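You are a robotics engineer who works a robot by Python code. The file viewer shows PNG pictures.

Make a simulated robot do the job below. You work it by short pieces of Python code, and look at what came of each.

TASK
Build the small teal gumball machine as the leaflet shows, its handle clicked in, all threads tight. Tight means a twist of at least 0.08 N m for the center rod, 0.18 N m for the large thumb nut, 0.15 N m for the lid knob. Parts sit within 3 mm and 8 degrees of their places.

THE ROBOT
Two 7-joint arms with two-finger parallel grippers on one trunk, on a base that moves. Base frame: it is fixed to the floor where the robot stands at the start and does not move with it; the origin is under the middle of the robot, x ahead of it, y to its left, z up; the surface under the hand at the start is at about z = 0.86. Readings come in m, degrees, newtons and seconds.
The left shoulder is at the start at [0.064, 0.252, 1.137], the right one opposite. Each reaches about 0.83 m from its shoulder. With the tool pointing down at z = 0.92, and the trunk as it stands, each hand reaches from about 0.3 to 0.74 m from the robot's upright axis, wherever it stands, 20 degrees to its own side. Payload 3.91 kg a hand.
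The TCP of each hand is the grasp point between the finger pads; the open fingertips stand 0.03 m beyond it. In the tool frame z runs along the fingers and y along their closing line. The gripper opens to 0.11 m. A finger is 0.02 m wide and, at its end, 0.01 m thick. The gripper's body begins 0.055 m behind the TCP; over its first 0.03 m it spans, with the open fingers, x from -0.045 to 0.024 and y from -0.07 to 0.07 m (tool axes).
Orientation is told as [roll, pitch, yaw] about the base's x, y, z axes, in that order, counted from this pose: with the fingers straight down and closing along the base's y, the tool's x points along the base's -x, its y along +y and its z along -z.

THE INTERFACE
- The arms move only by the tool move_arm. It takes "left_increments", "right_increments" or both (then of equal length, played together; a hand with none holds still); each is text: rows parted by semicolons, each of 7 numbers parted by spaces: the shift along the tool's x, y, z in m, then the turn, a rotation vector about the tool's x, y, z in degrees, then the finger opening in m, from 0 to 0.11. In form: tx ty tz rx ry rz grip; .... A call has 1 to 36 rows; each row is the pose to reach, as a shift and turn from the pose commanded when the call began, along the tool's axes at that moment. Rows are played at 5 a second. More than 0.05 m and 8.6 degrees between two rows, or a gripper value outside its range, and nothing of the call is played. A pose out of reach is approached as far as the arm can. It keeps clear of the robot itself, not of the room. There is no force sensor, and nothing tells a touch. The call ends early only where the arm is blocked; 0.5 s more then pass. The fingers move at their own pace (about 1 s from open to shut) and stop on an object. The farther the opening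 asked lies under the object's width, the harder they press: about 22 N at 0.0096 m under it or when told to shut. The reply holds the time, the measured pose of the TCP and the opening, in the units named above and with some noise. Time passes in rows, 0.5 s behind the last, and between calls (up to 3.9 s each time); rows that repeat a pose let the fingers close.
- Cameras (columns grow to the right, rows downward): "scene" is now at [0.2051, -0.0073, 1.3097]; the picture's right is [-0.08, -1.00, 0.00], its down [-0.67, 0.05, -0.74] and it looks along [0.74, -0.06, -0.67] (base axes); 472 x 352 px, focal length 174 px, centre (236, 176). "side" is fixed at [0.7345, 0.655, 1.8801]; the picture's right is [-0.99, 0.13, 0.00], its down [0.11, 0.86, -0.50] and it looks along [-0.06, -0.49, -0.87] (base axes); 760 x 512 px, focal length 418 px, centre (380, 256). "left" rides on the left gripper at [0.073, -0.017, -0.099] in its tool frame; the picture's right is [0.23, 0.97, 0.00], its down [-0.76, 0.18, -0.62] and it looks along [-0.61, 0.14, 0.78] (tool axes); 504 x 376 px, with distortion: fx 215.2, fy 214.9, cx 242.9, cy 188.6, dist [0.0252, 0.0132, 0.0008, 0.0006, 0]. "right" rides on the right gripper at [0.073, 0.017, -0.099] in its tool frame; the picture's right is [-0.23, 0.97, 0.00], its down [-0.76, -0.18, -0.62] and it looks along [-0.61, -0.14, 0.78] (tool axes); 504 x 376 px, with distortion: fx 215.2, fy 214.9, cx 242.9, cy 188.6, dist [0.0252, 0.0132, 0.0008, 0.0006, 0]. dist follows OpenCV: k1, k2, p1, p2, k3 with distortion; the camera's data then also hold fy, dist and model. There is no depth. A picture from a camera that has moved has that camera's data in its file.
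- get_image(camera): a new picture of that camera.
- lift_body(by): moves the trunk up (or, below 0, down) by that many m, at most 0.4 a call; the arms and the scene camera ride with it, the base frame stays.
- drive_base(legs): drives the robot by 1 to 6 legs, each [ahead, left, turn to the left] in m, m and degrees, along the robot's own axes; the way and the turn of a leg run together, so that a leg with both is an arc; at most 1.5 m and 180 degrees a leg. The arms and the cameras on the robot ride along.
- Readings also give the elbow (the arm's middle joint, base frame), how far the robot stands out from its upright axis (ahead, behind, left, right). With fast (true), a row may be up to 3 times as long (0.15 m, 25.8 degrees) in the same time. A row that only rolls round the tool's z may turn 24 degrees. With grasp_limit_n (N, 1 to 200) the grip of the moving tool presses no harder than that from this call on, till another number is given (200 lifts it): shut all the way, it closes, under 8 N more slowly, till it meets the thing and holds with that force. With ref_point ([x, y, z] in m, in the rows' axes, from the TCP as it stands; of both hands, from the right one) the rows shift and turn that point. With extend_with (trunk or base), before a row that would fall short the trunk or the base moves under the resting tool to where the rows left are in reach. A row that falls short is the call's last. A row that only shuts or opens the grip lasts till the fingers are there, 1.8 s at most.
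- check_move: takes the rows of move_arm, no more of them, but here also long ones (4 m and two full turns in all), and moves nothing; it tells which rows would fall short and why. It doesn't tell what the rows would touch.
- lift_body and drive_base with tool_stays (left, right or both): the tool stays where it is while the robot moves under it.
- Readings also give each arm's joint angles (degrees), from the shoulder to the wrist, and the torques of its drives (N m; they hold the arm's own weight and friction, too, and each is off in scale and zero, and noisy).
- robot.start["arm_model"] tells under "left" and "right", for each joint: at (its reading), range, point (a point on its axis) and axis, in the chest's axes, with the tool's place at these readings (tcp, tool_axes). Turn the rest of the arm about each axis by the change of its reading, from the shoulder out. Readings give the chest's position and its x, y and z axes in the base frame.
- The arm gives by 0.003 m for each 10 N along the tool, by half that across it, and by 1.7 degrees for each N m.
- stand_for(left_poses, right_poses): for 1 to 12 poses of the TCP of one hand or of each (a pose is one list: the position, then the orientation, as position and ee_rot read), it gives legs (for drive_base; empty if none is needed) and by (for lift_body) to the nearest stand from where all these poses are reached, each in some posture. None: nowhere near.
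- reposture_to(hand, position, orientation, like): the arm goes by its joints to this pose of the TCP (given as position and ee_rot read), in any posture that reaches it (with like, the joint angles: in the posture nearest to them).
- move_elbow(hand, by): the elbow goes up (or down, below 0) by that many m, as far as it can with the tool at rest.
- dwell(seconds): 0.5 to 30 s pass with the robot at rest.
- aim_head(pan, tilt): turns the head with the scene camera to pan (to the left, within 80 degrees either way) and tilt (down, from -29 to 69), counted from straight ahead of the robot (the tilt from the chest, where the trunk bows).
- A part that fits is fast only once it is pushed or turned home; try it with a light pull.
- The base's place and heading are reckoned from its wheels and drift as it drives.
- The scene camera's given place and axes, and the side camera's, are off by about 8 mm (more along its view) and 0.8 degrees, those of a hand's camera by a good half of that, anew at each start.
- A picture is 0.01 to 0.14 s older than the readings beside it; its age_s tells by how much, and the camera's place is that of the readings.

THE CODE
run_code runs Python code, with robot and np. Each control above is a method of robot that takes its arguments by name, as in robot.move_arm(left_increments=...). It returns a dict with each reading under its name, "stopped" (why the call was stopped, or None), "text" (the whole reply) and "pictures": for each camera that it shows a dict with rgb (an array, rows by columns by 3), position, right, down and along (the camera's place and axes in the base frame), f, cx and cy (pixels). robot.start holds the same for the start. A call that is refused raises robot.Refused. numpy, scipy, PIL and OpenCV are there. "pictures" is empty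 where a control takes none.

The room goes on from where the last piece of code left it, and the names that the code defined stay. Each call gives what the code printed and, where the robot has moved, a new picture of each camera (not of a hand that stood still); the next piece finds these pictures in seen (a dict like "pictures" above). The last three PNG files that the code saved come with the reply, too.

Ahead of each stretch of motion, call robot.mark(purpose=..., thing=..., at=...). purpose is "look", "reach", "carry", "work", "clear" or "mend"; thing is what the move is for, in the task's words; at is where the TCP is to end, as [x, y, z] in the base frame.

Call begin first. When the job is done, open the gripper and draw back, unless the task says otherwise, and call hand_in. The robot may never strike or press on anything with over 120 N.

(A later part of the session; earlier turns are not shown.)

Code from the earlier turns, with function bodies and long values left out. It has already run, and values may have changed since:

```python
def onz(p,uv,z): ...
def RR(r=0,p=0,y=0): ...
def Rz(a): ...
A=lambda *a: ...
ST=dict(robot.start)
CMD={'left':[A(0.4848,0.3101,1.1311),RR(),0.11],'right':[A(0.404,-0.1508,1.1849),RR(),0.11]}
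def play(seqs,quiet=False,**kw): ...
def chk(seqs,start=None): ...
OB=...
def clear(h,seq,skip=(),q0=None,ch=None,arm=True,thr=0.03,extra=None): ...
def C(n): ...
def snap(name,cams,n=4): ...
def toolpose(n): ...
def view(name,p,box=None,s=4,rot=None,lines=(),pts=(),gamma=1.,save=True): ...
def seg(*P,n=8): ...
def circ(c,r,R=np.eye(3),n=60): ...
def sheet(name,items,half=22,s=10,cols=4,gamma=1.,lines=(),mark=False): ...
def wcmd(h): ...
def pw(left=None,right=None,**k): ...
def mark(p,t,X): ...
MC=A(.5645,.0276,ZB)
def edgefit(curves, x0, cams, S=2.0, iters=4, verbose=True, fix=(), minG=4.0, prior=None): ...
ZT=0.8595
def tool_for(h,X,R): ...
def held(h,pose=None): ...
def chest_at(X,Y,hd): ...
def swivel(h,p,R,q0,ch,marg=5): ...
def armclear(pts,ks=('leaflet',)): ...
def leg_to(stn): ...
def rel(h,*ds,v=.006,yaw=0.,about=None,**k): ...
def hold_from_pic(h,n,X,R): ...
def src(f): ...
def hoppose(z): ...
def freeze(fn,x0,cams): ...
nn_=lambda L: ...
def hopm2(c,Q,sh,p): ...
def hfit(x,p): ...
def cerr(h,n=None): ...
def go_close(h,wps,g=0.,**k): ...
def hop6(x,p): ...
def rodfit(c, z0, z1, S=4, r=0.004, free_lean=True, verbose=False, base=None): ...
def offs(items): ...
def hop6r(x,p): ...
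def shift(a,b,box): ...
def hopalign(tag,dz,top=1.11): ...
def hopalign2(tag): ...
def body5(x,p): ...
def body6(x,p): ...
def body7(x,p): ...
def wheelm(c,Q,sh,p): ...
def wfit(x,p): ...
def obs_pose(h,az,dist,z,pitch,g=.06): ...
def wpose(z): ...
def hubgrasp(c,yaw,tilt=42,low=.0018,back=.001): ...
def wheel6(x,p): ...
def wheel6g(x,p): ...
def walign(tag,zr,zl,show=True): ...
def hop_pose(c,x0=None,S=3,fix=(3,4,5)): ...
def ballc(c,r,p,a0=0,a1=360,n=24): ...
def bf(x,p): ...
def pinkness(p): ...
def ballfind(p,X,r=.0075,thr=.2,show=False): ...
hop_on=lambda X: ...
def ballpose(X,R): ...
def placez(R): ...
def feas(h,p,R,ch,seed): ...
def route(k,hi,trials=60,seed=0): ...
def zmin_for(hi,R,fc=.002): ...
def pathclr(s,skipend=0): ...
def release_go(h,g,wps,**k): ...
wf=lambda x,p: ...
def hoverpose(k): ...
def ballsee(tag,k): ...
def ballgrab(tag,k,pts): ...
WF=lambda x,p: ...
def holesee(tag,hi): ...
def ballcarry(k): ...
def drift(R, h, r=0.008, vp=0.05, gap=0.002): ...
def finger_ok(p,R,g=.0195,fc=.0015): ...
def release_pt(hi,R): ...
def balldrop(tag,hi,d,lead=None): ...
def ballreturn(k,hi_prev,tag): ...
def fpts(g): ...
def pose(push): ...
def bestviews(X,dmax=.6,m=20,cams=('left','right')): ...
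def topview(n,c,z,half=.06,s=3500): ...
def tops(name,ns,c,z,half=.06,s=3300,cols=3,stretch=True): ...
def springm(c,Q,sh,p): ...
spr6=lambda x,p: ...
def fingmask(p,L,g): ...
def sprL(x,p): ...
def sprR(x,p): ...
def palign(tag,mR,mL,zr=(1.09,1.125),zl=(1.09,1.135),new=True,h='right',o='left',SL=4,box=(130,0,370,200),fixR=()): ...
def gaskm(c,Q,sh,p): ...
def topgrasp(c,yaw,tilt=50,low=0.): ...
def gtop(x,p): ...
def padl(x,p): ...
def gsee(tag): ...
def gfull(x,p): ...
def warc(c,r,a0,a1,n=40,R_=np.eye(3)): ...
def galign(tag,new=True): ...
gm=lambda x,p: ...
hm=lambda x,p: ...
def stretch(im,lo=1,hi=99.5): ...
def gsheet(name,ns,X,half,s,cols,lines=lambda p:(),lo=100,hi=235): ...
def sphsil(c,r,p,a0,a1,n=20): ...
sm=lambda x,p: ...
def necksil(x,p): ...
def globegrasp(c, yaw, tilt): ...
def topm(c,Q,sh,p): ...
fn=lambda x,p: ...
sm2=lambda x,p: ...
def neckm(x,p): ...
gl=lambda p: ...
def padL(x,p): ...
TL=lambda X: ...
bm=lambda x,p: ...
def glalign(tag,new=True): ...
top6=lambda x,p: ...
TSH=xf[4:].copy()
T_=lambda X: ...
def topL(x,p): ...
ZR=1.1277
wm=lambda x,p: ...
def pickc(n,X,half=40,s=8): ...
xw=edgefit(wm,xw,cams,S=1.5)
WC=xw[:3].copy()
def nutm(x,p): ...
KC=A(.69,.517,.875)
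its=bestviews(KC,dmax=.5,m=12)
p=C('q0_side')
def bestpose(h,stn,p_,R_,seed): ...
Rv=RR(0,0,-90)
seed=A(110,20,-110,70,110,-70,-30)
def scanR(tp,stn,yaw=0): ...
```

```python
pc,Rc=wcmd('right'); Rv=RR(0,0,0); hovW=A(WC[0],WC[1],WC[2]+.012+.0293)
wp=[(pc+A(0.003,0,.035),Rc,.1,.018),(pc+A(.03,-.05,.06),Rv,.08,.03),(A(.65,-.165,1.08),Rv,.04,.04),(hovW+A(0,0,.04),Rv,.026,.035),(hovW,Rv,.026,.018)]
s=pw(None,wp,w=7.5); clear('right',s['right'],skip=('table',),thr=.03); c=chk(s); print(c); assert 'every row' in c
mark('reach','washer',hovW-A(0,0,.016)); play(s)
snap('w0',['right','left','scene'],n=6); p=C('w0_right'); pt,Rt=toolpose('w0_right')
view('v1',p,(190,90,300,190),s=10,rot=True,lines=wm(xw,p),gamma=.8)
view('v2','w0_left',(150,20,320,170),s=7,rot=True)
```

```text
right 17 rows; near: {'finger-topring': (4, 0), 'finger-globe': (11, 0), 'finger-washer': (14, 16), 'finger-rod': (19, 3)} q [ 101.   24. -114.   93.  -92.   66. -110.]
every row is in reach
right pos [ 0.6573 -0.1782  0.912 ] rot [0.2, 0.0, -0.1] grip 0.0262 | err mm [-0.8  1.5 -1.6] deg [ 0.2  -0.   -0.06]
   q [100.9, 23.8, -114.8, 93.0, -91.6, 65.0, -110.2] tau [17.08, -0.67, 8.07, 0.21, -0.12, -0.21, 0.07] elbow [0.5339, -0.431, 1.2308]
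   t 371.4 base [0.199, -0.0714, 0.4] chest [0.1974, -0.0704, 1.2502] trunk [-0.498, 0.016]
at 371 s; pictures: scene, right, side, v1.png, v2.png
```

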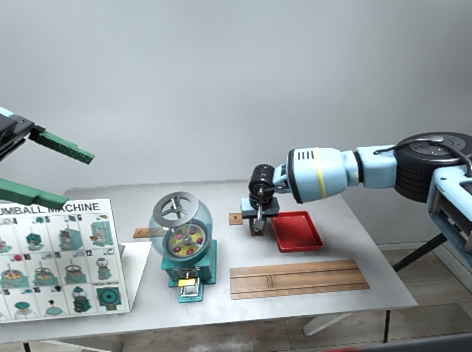

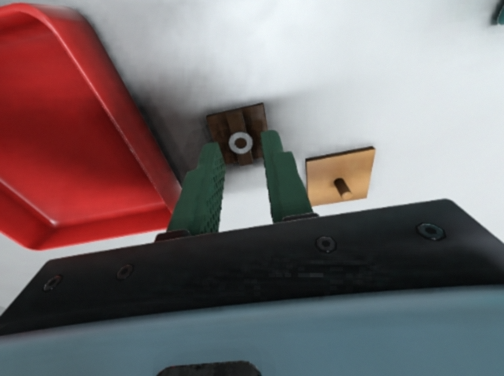

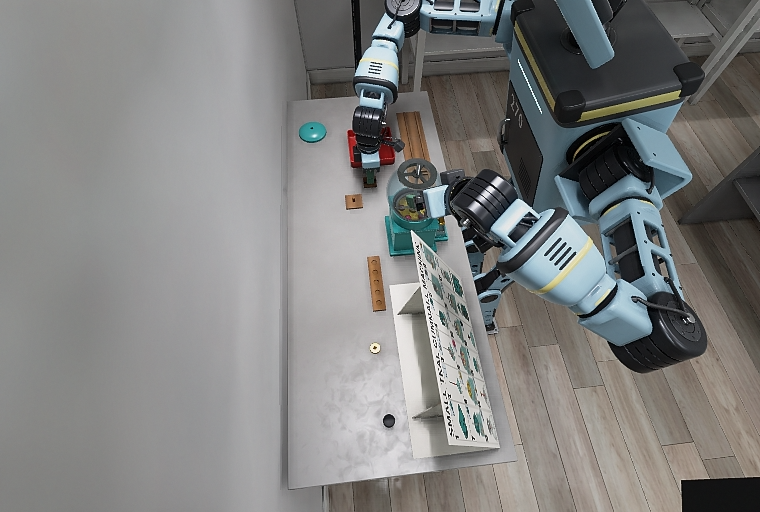

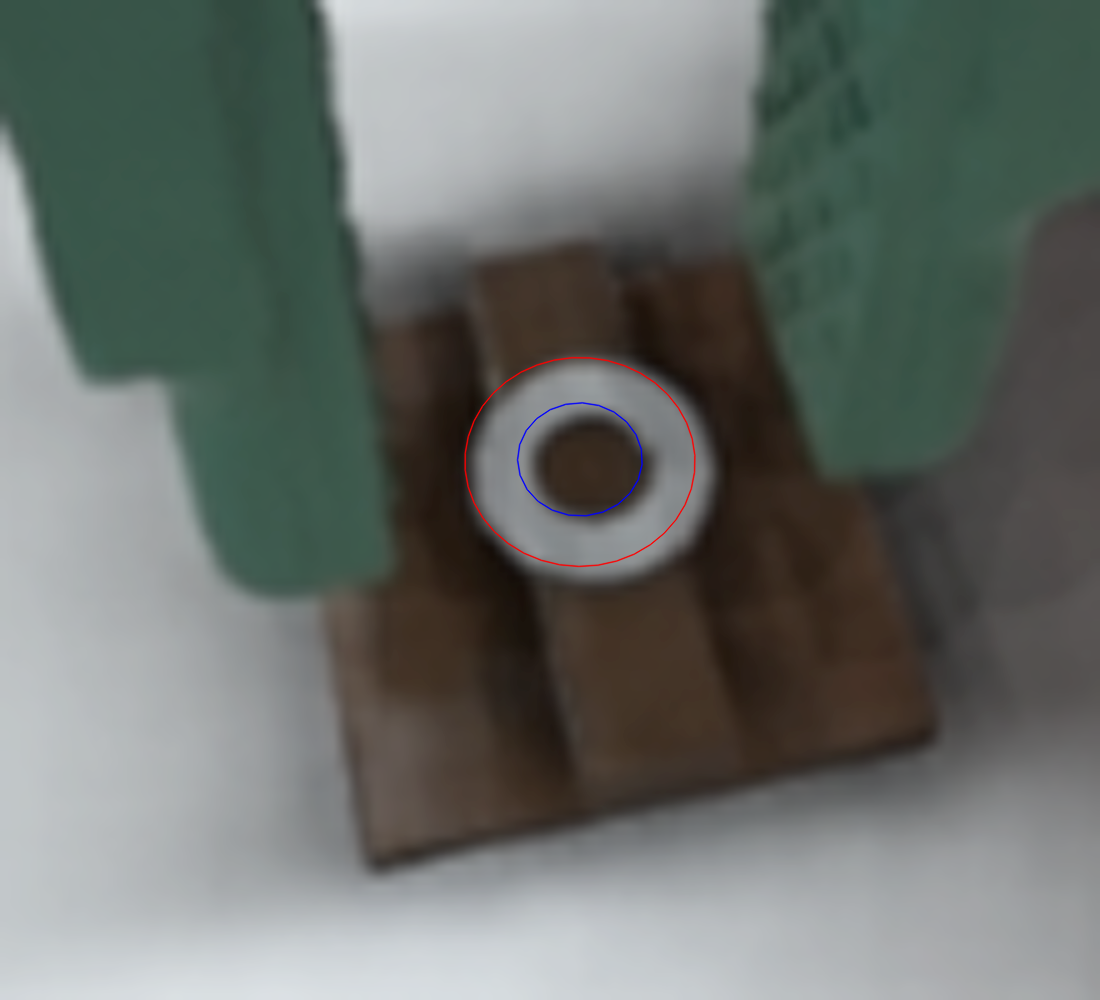

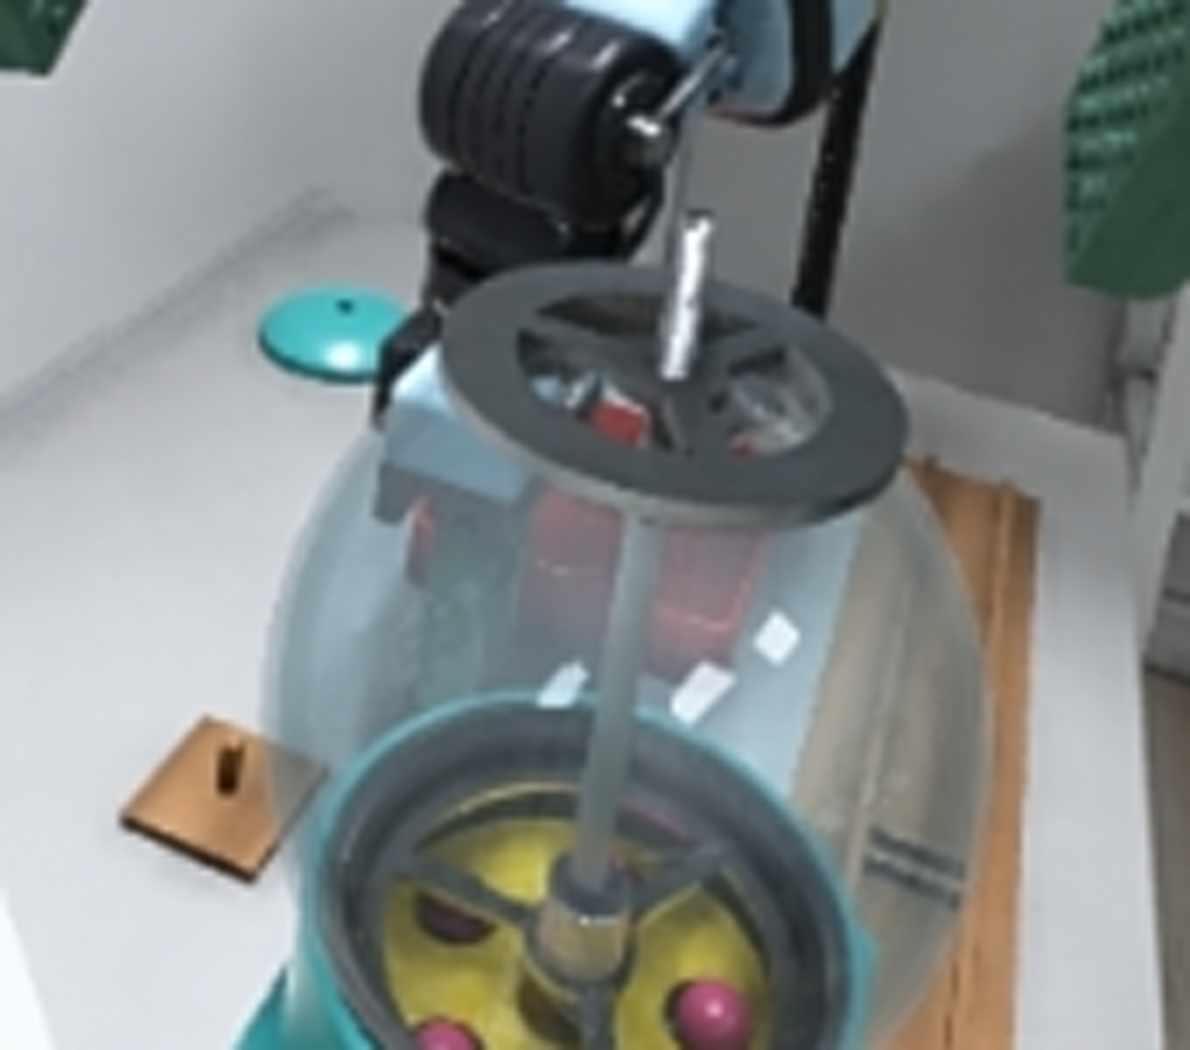

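```python
x1=edgefit(wm,np.r_[xw[0]-.0005,xw[1]-.001,xw[2],.0085,.0043],[p],S=1.5,fix=(2,))
for ns in(['w0_right','b1_right'],['w0_right','b0_right','b1_right'],['w0_right','f11_right'],['w0_right','h4_right','d4_right']):
    xx=edgefit(wm,x1,[C(n) for n in ns],S=1.3,fix=(3,4))
print(pt,wcmd('right')[0])
# plate: bottom edge on the table gives the height of the hand
view('v1',p,(190,90,300,190),s=10,rot=True,lines=wm(x1,p)+[seg(A(x1[0]-.02,x1[1]-.02,ZT),A(x1[0]-.02,x1[1]+.02,ZT))],gamma=.6)
```

```text
[ 0.6577 -0.1777  0.8723  0.0081  0.0041] n 64 med 0.07
[ 0.6583 -0.1777  0.8711  0.0081  0.0041] n 122 med 0.2
[ 0.6582 -0.1777  0.8711  0.0081  0.0041] n 185 med 0.28
[ 0.6578 -0.1777  0.8721  0.0081  0.0041] n 104 med 0.08
[ 0.6574 -0.1776  0.8729  0.0081  0.0041] n 158 med 0.18
[ 0.6578 -0.1769  0.9118] [ 0.6586 -0.177   0.9136]
at 371 s; pictures: v1.png
```

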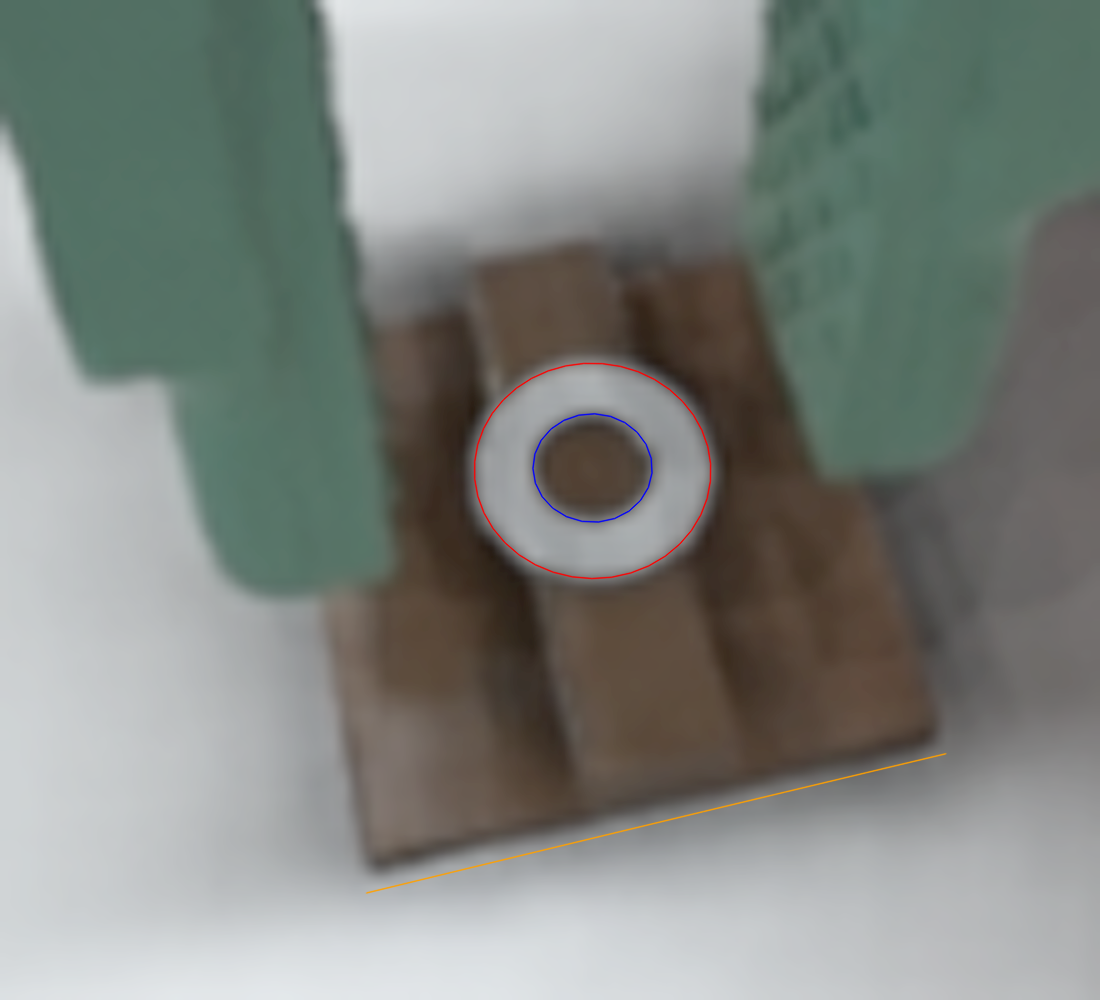

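```python
pc,Rc=wcmd('right'); d=A(.6581-pt[0],-.1777-pt[1],.8668+.0293-pt[2]); print(d*1e3)
go_close('right',[(pc+A(d[0],d[1],-.007),Rc,.024,.006),(pc+d,Rc,.022,.005)],g=.0105)
snap('w1',['right'],n=6); p=C('w1_right'); pt,Rt=toolpose('w1_right')
x2=edgefit(wm,np.r_[pt[:2],pt[2]-.025,.0081,.0042],[p],S=3,fix=(2,3,4)); print(Rt.T@(x2[:3]-pt)*1e3)
view('v1',p,(195,110,290,195),s=11,rot=True,lines=wm(x2,p),gamma=.6)
```

```text
[  0.3334  -0.8483 -15.6921]
right pos [ 0.6588 -0.1806  0.8971] rot [0.2, 0.1, -0.1] grip 0.0153 | err mm [ 0.3 -0.  -0.8] deg [ 0.2   0.1  -0.06]
   q [99.3, 23.4, -115.3, 91.8, -92.7, 63.8, -110.4] tau [16.94, -0.57, 8.05, 0.13, -0.02, -0.13, 0.05] elbow [0.5329, -0.4278, 1.2251]
   t 373.2 base [0.199, -0.0714, 0.4] chest [0.1974, -0.0704, 1.2502] trunk [-0.498, 0.016]
[ 0.6596 -0.1786  0.8718  0.0081  0.0042] n 52 med 0.08
[-0.8101 -0.109  25.0008]
at 373 s; pictures: scene, right, side, v1.png
```

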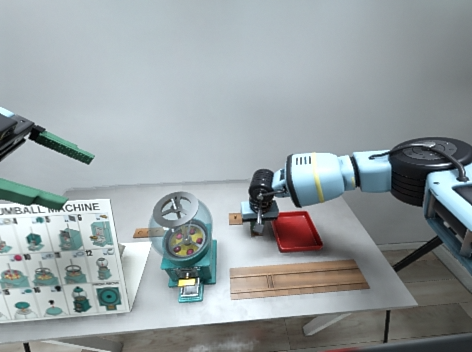

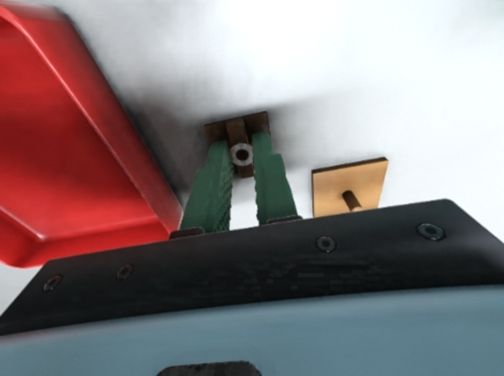

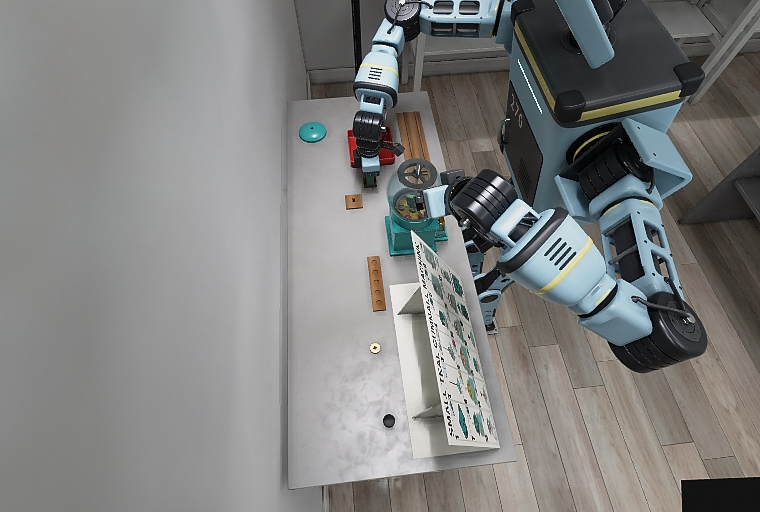

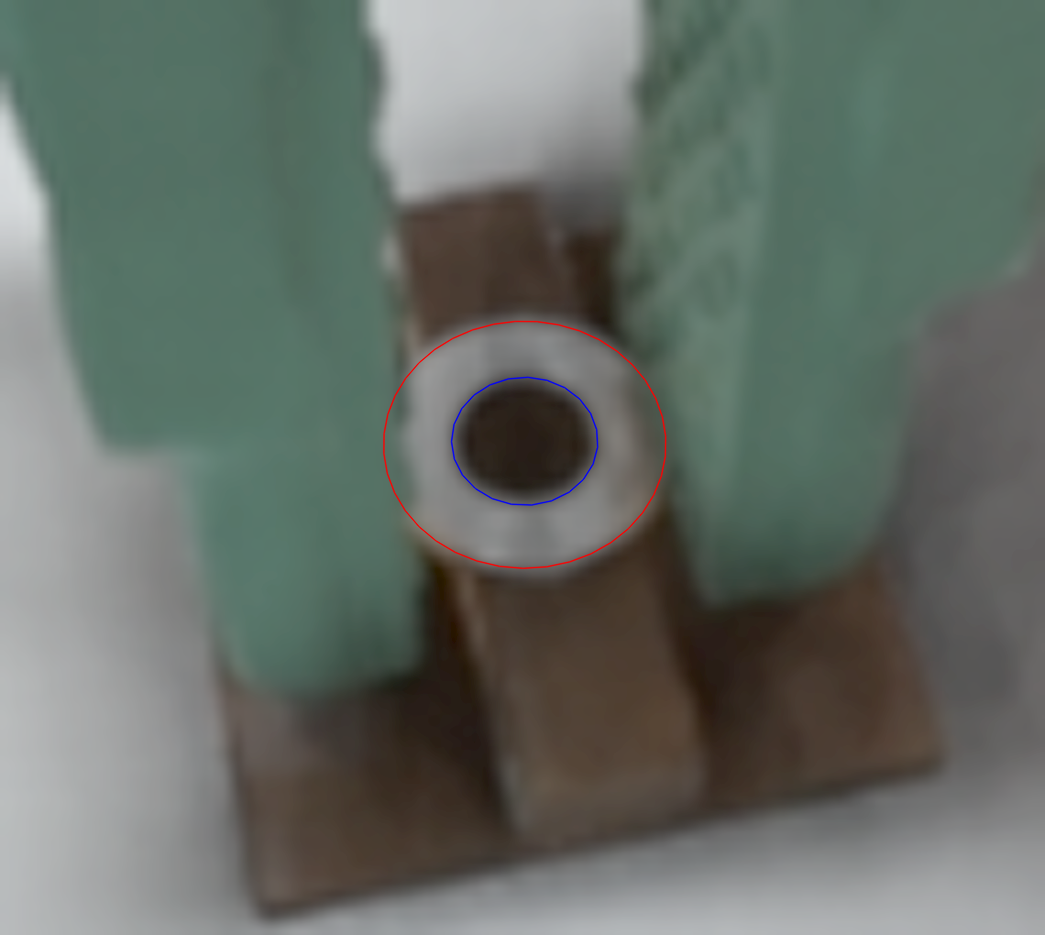

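```python
hold_from_pic('right','w1_right',x2[:3],np.eye(3)); g=CMD['right'][2]; pc,Rc=wcmd('right')
c0=A(MC[0]+.001,MC[1]-.0008,0); T_=lambda X:tool_for('right',X,Rz(8))
wp=[(pc+A(0,0,.03),Rc,g,.015),T_(A(.645,-.14,1.08))+(g,.04),T_(A(.60,-.05,1.18))+(g,.035),T_(c0+A(0.002,-.003,1.18))+(g,.02),T_(c0+A(0,0,1.166))+(g,.008)]
s=pw(None,wp,w=7.5); clear('right',[(a,b,.016) for a,b,c in s['right']],skip=('table','washer'),thr=.03); c=chk(s); print(c); assert 'every row' in c
mark('carry','washer',T_(c0+A(0,0,1.1325))[0]); play(s)
snap('w2',['right','left','scene'],n=6)
view('v1','w2_right',(175,50,310,200),s=8,rot=True,gamma=.8); view('v2','w2_left',(180,90,270,180),s=10,rot=True)
sheet('v3',[('w2_scene',A(MC[0],MC[1],1.16))],half=24,s=14,cols=1)
```

```text
right 19 rows; near: {'finger-rod': (4, 18)} q [ 126.   -2.  -95.   86.  -64.   86. -102.]
every row is in reach
right pos [0.5645 0.0252 1.1903] rot [0.5, 0.1, 7.7] grip 0.0153 | err mm [-0.4  0.7 -0.7] deg [ 0.21  0.2  -0.28]
   q [125.8, -1.8, -94.2, 86.2, -64.8, 86.6, -101.2] tau [14.61, 2.95, 7.98, -2.6, -0.05, -0.24, 0.1] elbow [0.5189, -0.282, 1.3844]
   t 377.3 base [0.199, -0.0715, 0.4] chest [0.1972, -0.0703, 1.2504] trunk [-0.498, 0.016]
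at 377 s; pictures: scene, right, side, v1.png, v2.png, v3.png
```

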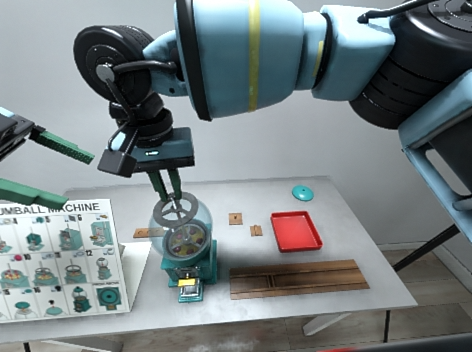

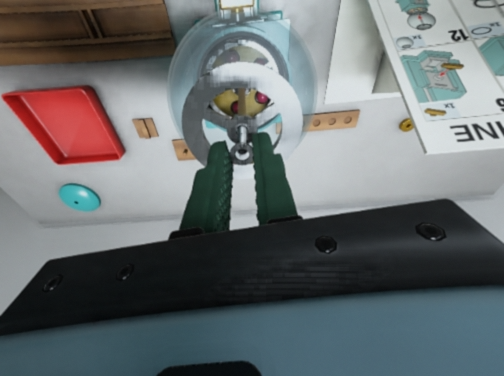

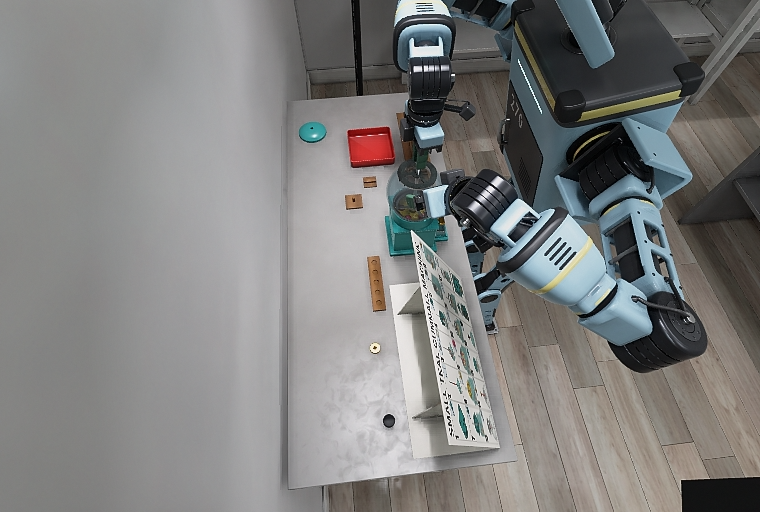

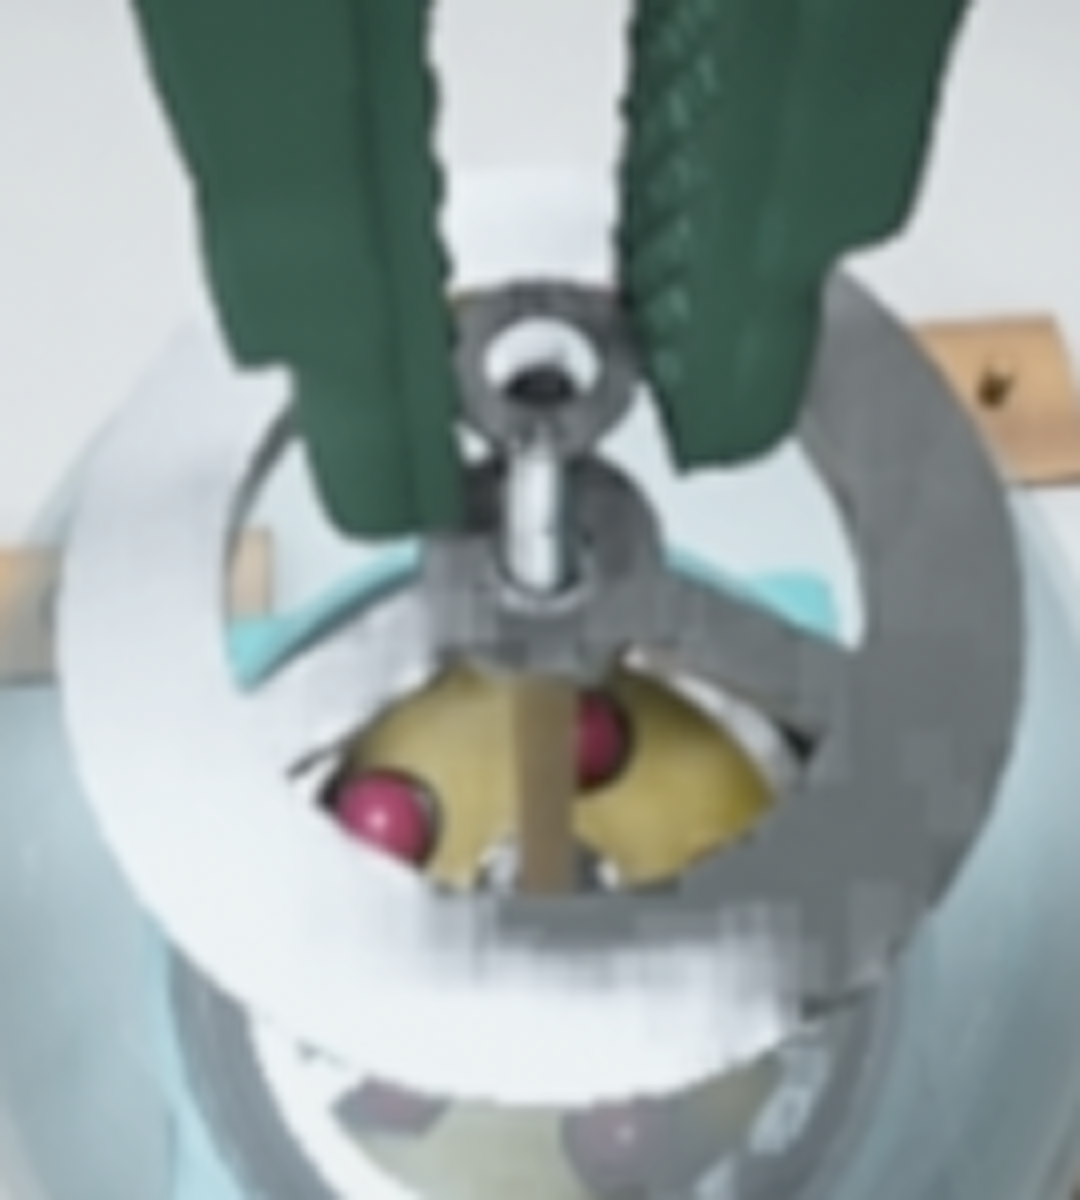

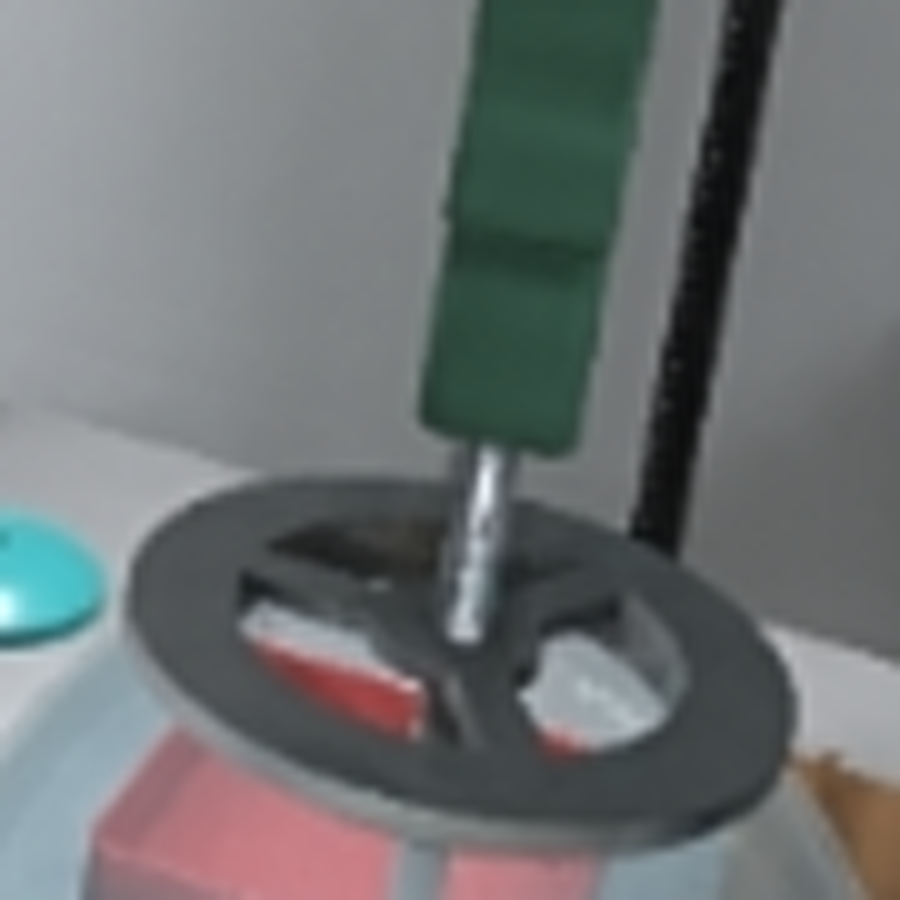

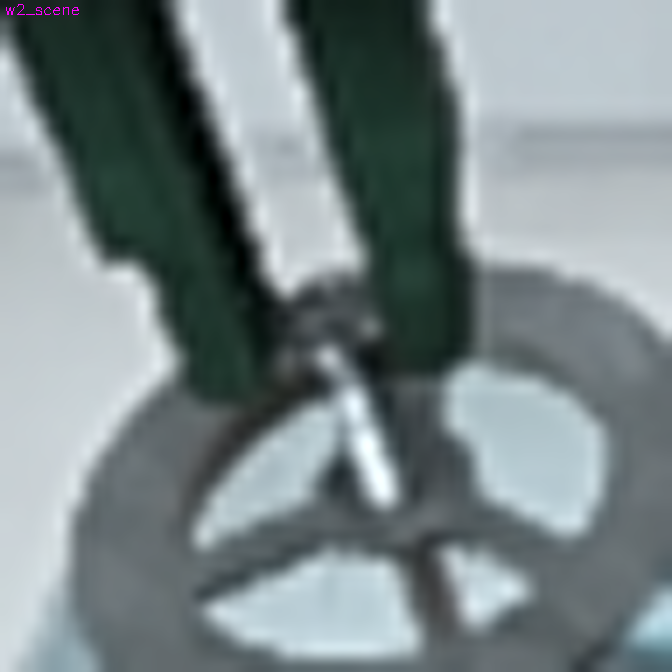

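```python
def ringfit(p,x0=None,fix=(3,4,5)):
    def m(x,p):
        c=x[:3]; e=p['position']-c; b=np.degrees(np.arctan2(e[1],e[0]))
        return [warc(c,TSH[0],b+50,b+105,24),warc(c,TSH[0],b-105,b-50,24),warc(c,TSH[0],b-45,b+45,24),warc(c,TSH[1],b+70,b+100,8),warc(c,TSH[1],b-100,b-70,8),warc(c,TSH[1],b-30,b+30,14)]
    x0=A(MC[0]+.001,MC[1],ZR) if x0 is None else x0
    x=edgefit(m,x0,[p],S=3.5,verbose=False); x=edgefit(m,x,[p],S=1.3); return x,m(x,p)
def washalign(tag,new=True):
    if new: snap(tag,['right','left'],n=6)
    p=C(tag+'_right'); q=C(tag+'_left'); pt,Rt=toolpose(tag+'_right'); X,R=held('right',(pt,Rt))
    b=8+167; wm2=lambda x,p:[warc(x[:3],.0042,b+70,b+290,20),warc(x[:3],.0081,b+150,b+210,8)]
    x=edgefit(wm2,X,[p],S=1.2,fix=(2,)); print('washer moved',(x-X)*1e3)
    xr,Lr=ringfit(p); print('ring - washer',(xr-X)*1e3)
    fr,wr_,_,L1=rodfit(p,1.03,1.095,free_lean=False)
    # left camera: near finger's edges
    def fm(x,q):
        o=pt+A(x[0],x[1],0); return [o+seg(A(s_*x[2],.0165,.008),A(s_*x[2],.0165,.026),n=14)@Rt.T for s_ in(1,-1)]
    fl,wl_,_,L2=rodfit(q,1.135,1.15,free_lean=False,verbose=True); fl2,_,_,L3=rodfit(q,1.04,1.085,free_lean=False,verbose=True)
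    fm1=lambda x,q:fm(np.r_[wl_[:2]*x[0],x[1]],q); xf=edgefit(fm1,[0,.01],[q],S=2.5)
    XL=X+wl_*xf[0]
    d=offs([(wr_,fr(1.159)-X),(wl_,fl(1.159)-XL)]); print('shift',d*1e3,'(lower rod)',(fl2(1.159)-XL)@wl_*1e3)
    view('v1',p,(175,50,310,200),s=7,rot=True,gamma=.8,lines=wm2(x,p)+Lr+L1); view('v2',q,(180,80,270,180),s=9,rot=True,lines=fm1(xf,q)+L2+L3)
    return d,xr-X
d,dr=washalign('w2',new=False)
```

```text
[0.5646 0.0281 1.1644] n 28 med 0.09
washer moved [-0.4897  0.0967  0.    ]
[0.5659 0.0281 1.1266] n 96 med 0.2
ring - washer [  0.801    0.0903 -37.8056]
[-0.0024  0.      0.0044] n 76 med 0.18
[0.001 0.    0.004] n 71 med 0.17
[0.0008 0.0104] n 28 med 0.07
lateral mm [-0.21 -3.24] dirs [[0.09, 1.0], [0.99, 0.17]]
shift [-3.301   0.0822  0.    ] (lower rod) 0.20189078100730637
at 377 s; pictures: v1.png, v2.png
```

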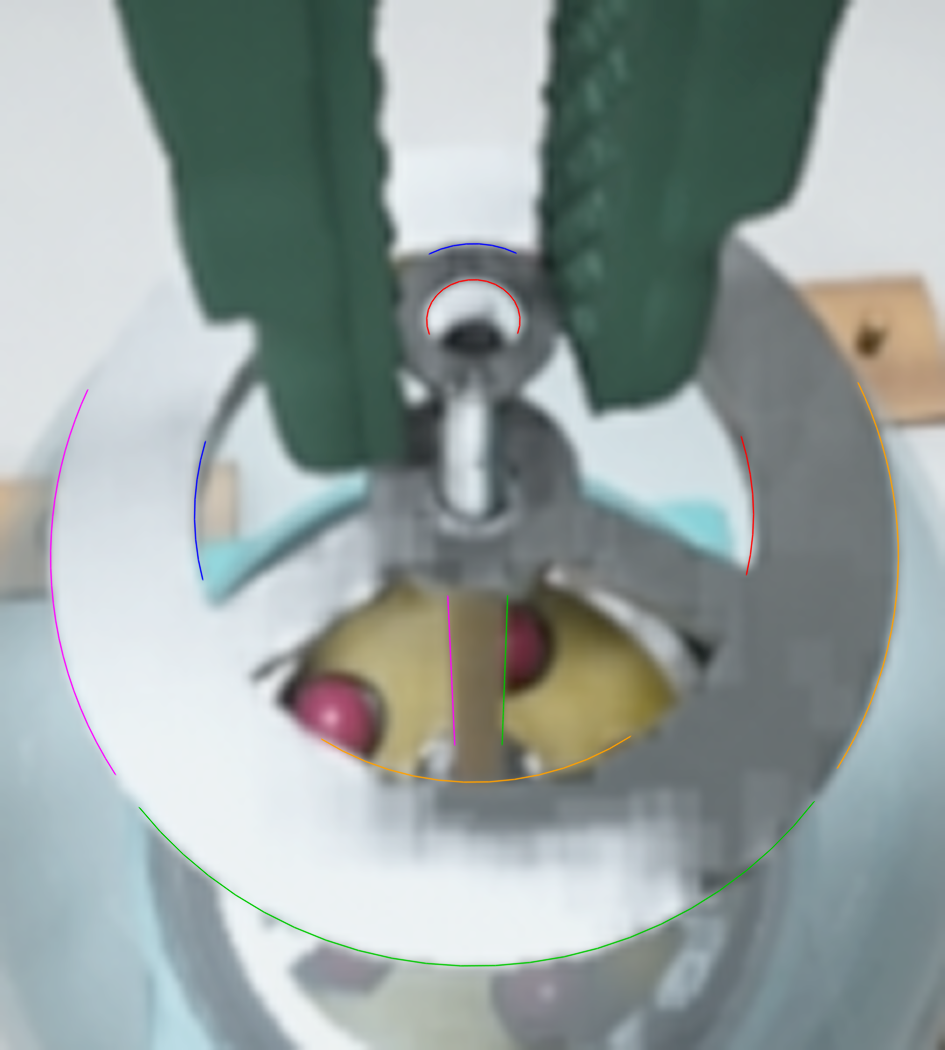

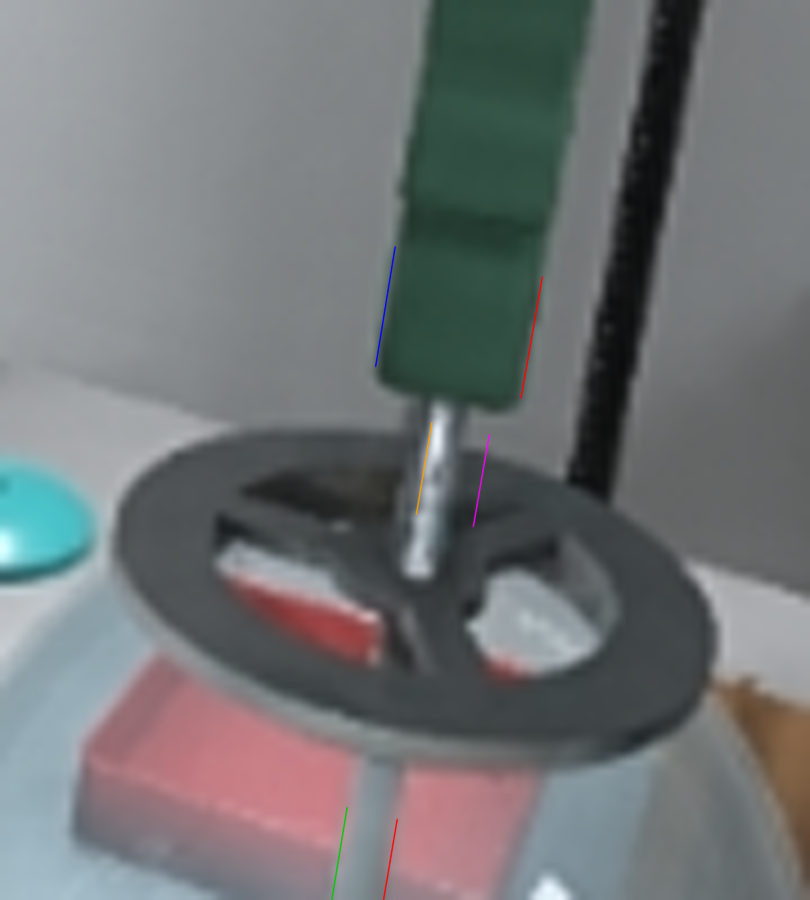

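```python
def washalign(tag,new=True):
    if new: snap(tag,['right','left'],n=6)
    p=C(tag+'_right'); q=C(tag+'_left'); pt,Rt=toolpose(tag+'_right'); X,R=held('right',(pt,Rt))
    xr,Lr=ringfit(p); print('ring - washer',(xr-X)*1e3)
    fr,wr_,_,L1=rodfit(p,1.03,1.085,free_lean=False)
    def fm(x,q):
        o=pt+A(x[0],x[1],0); return [o+seg(A(s_*x[2],.0165,.008),A(s_*x[2],.0165,.026),n=14)@Rt.T for s_ in(1,-1)]
    fl,wl_,_,L3=rodfit(q,1.04,1.085,free_lean=False)
    fm1=lambda x,q:fm(np.r_[wl_[:2]*x[0],x[1]],q); xf=edgefit(fm1,[0,.01],[q],S=2.5)
    XL=X+wl_*xf[0]
    d=offs([(wr_,fr(1.159)-X),(wl_,fl(1.159)-XL)]); print('shift',d*1e3)
    view('v1',p,(215,125,270,180),s=18,rot=True,gamma=.8,lines=[circ(X,.0042),circ(X,.008)]); view('v2',q,(180,80,270,180),s=8,rot=True,lines=fm1(xf,q)+L3)
    return d,xr-X
rel('right',A(.0005,-.0001,-.004),v=.003)
d,dr=washalign('w3')
```

```text
right pos [0.5659 0.024  1.1857] rot [0.5, 0.1, 7.7] grip 0.0153 | err mm [ 0.5 -0.4 -1.3] deg [ 0.21  0.2  -0.28]
   q [125.4, -1.8, -94.4, 86.3, -65.1, 86.3, -101.2] tau [14.66, 2.69, 7.93, -2.33, -0.08, -0.24, 0.11] elbow [0.5197, -0.281, 1.3803]
   t 378.2 base [0.199, -0.0714, 0.4] chest [0.1973, -0.0704, 1.2504] trunk [-0.498, 0.016]
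[0.5663 0.027  1.1264] n 93 med 0.1
ring - washer [ -0.059   -0.1999 -33.6596]
[0.0007 0.0104] n 28 med 0.07
lateral mm [-0.52 -0.73] dirs [[0.08, 1.0], [0.99, 0.17]]
shift [-0.66  -0.464  0.   ]
at 378 s; pictures: scene, right, side, v1.png, v2.png
```

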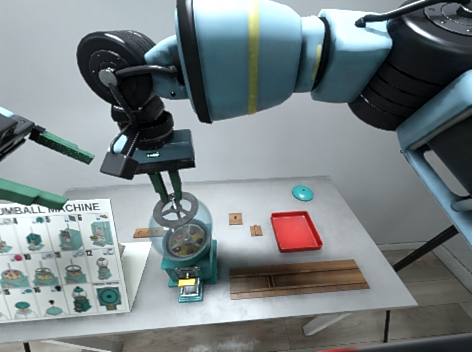

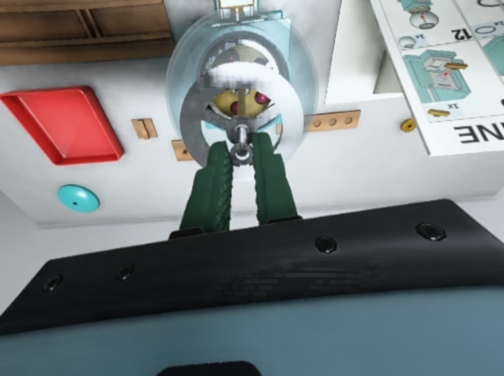

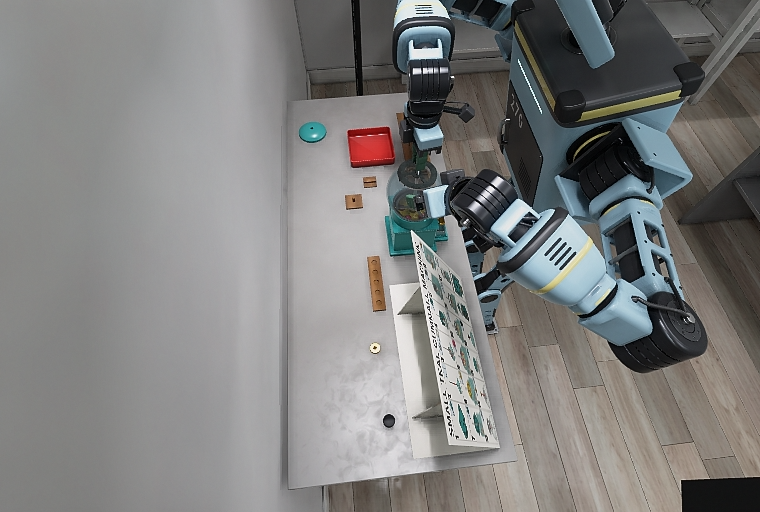

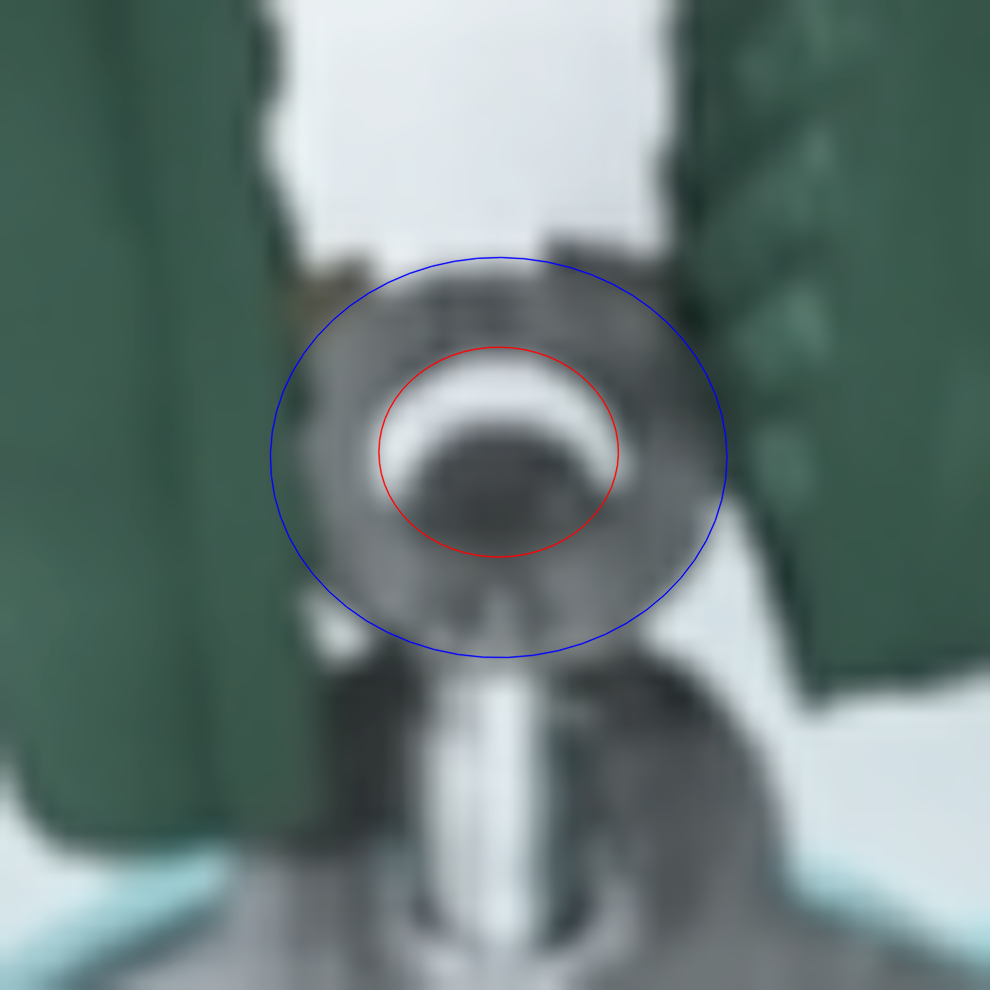

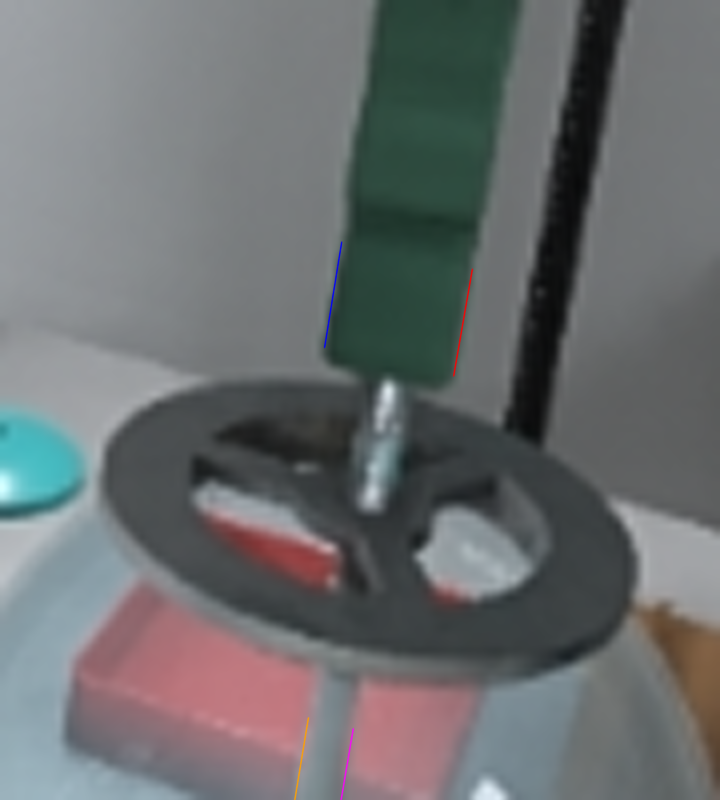

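```python
rel('right',A(0,-.0002,-.011),v=.002)
d,dr=washalign('w4')
```

```text
right pos [0.5653 0.0247 1.1746] rot [0.5, 0.1, 7.8] grip 0.0153 | err mm [-0.1  0.5 -1.4] deg [ 0.21  0.2  -0.18]
   q [125.8, -1.7, -96.1, 87.4, -64.9, 84.4, -101.0] tau [14.36, 3.41, 7.72, -2.63, -0.13, -0.2, 0.11] elbow [0.5229, -0.2821, 1.3786]
   t 380.3 base [0.199, -0.0714, 0.4] chest [0.198, -0.0718, 1.2502] trunk [-0.498, 0.016]
[0.5659 0.0274 1.1258] n 95 med 0.19
ring - washer [  0.2385  -0.2067 -22.6683]
[0.001  0.0105] n 28 med 0.09
lateral mm [-0.41 -0.46] dirs [[0.08, 1.0], [0.99, 0.17]]
shift [-0.3994 -0.381   0.    ]
at 380 s; pictures: scene, right, side, v1.png, v2.png
```

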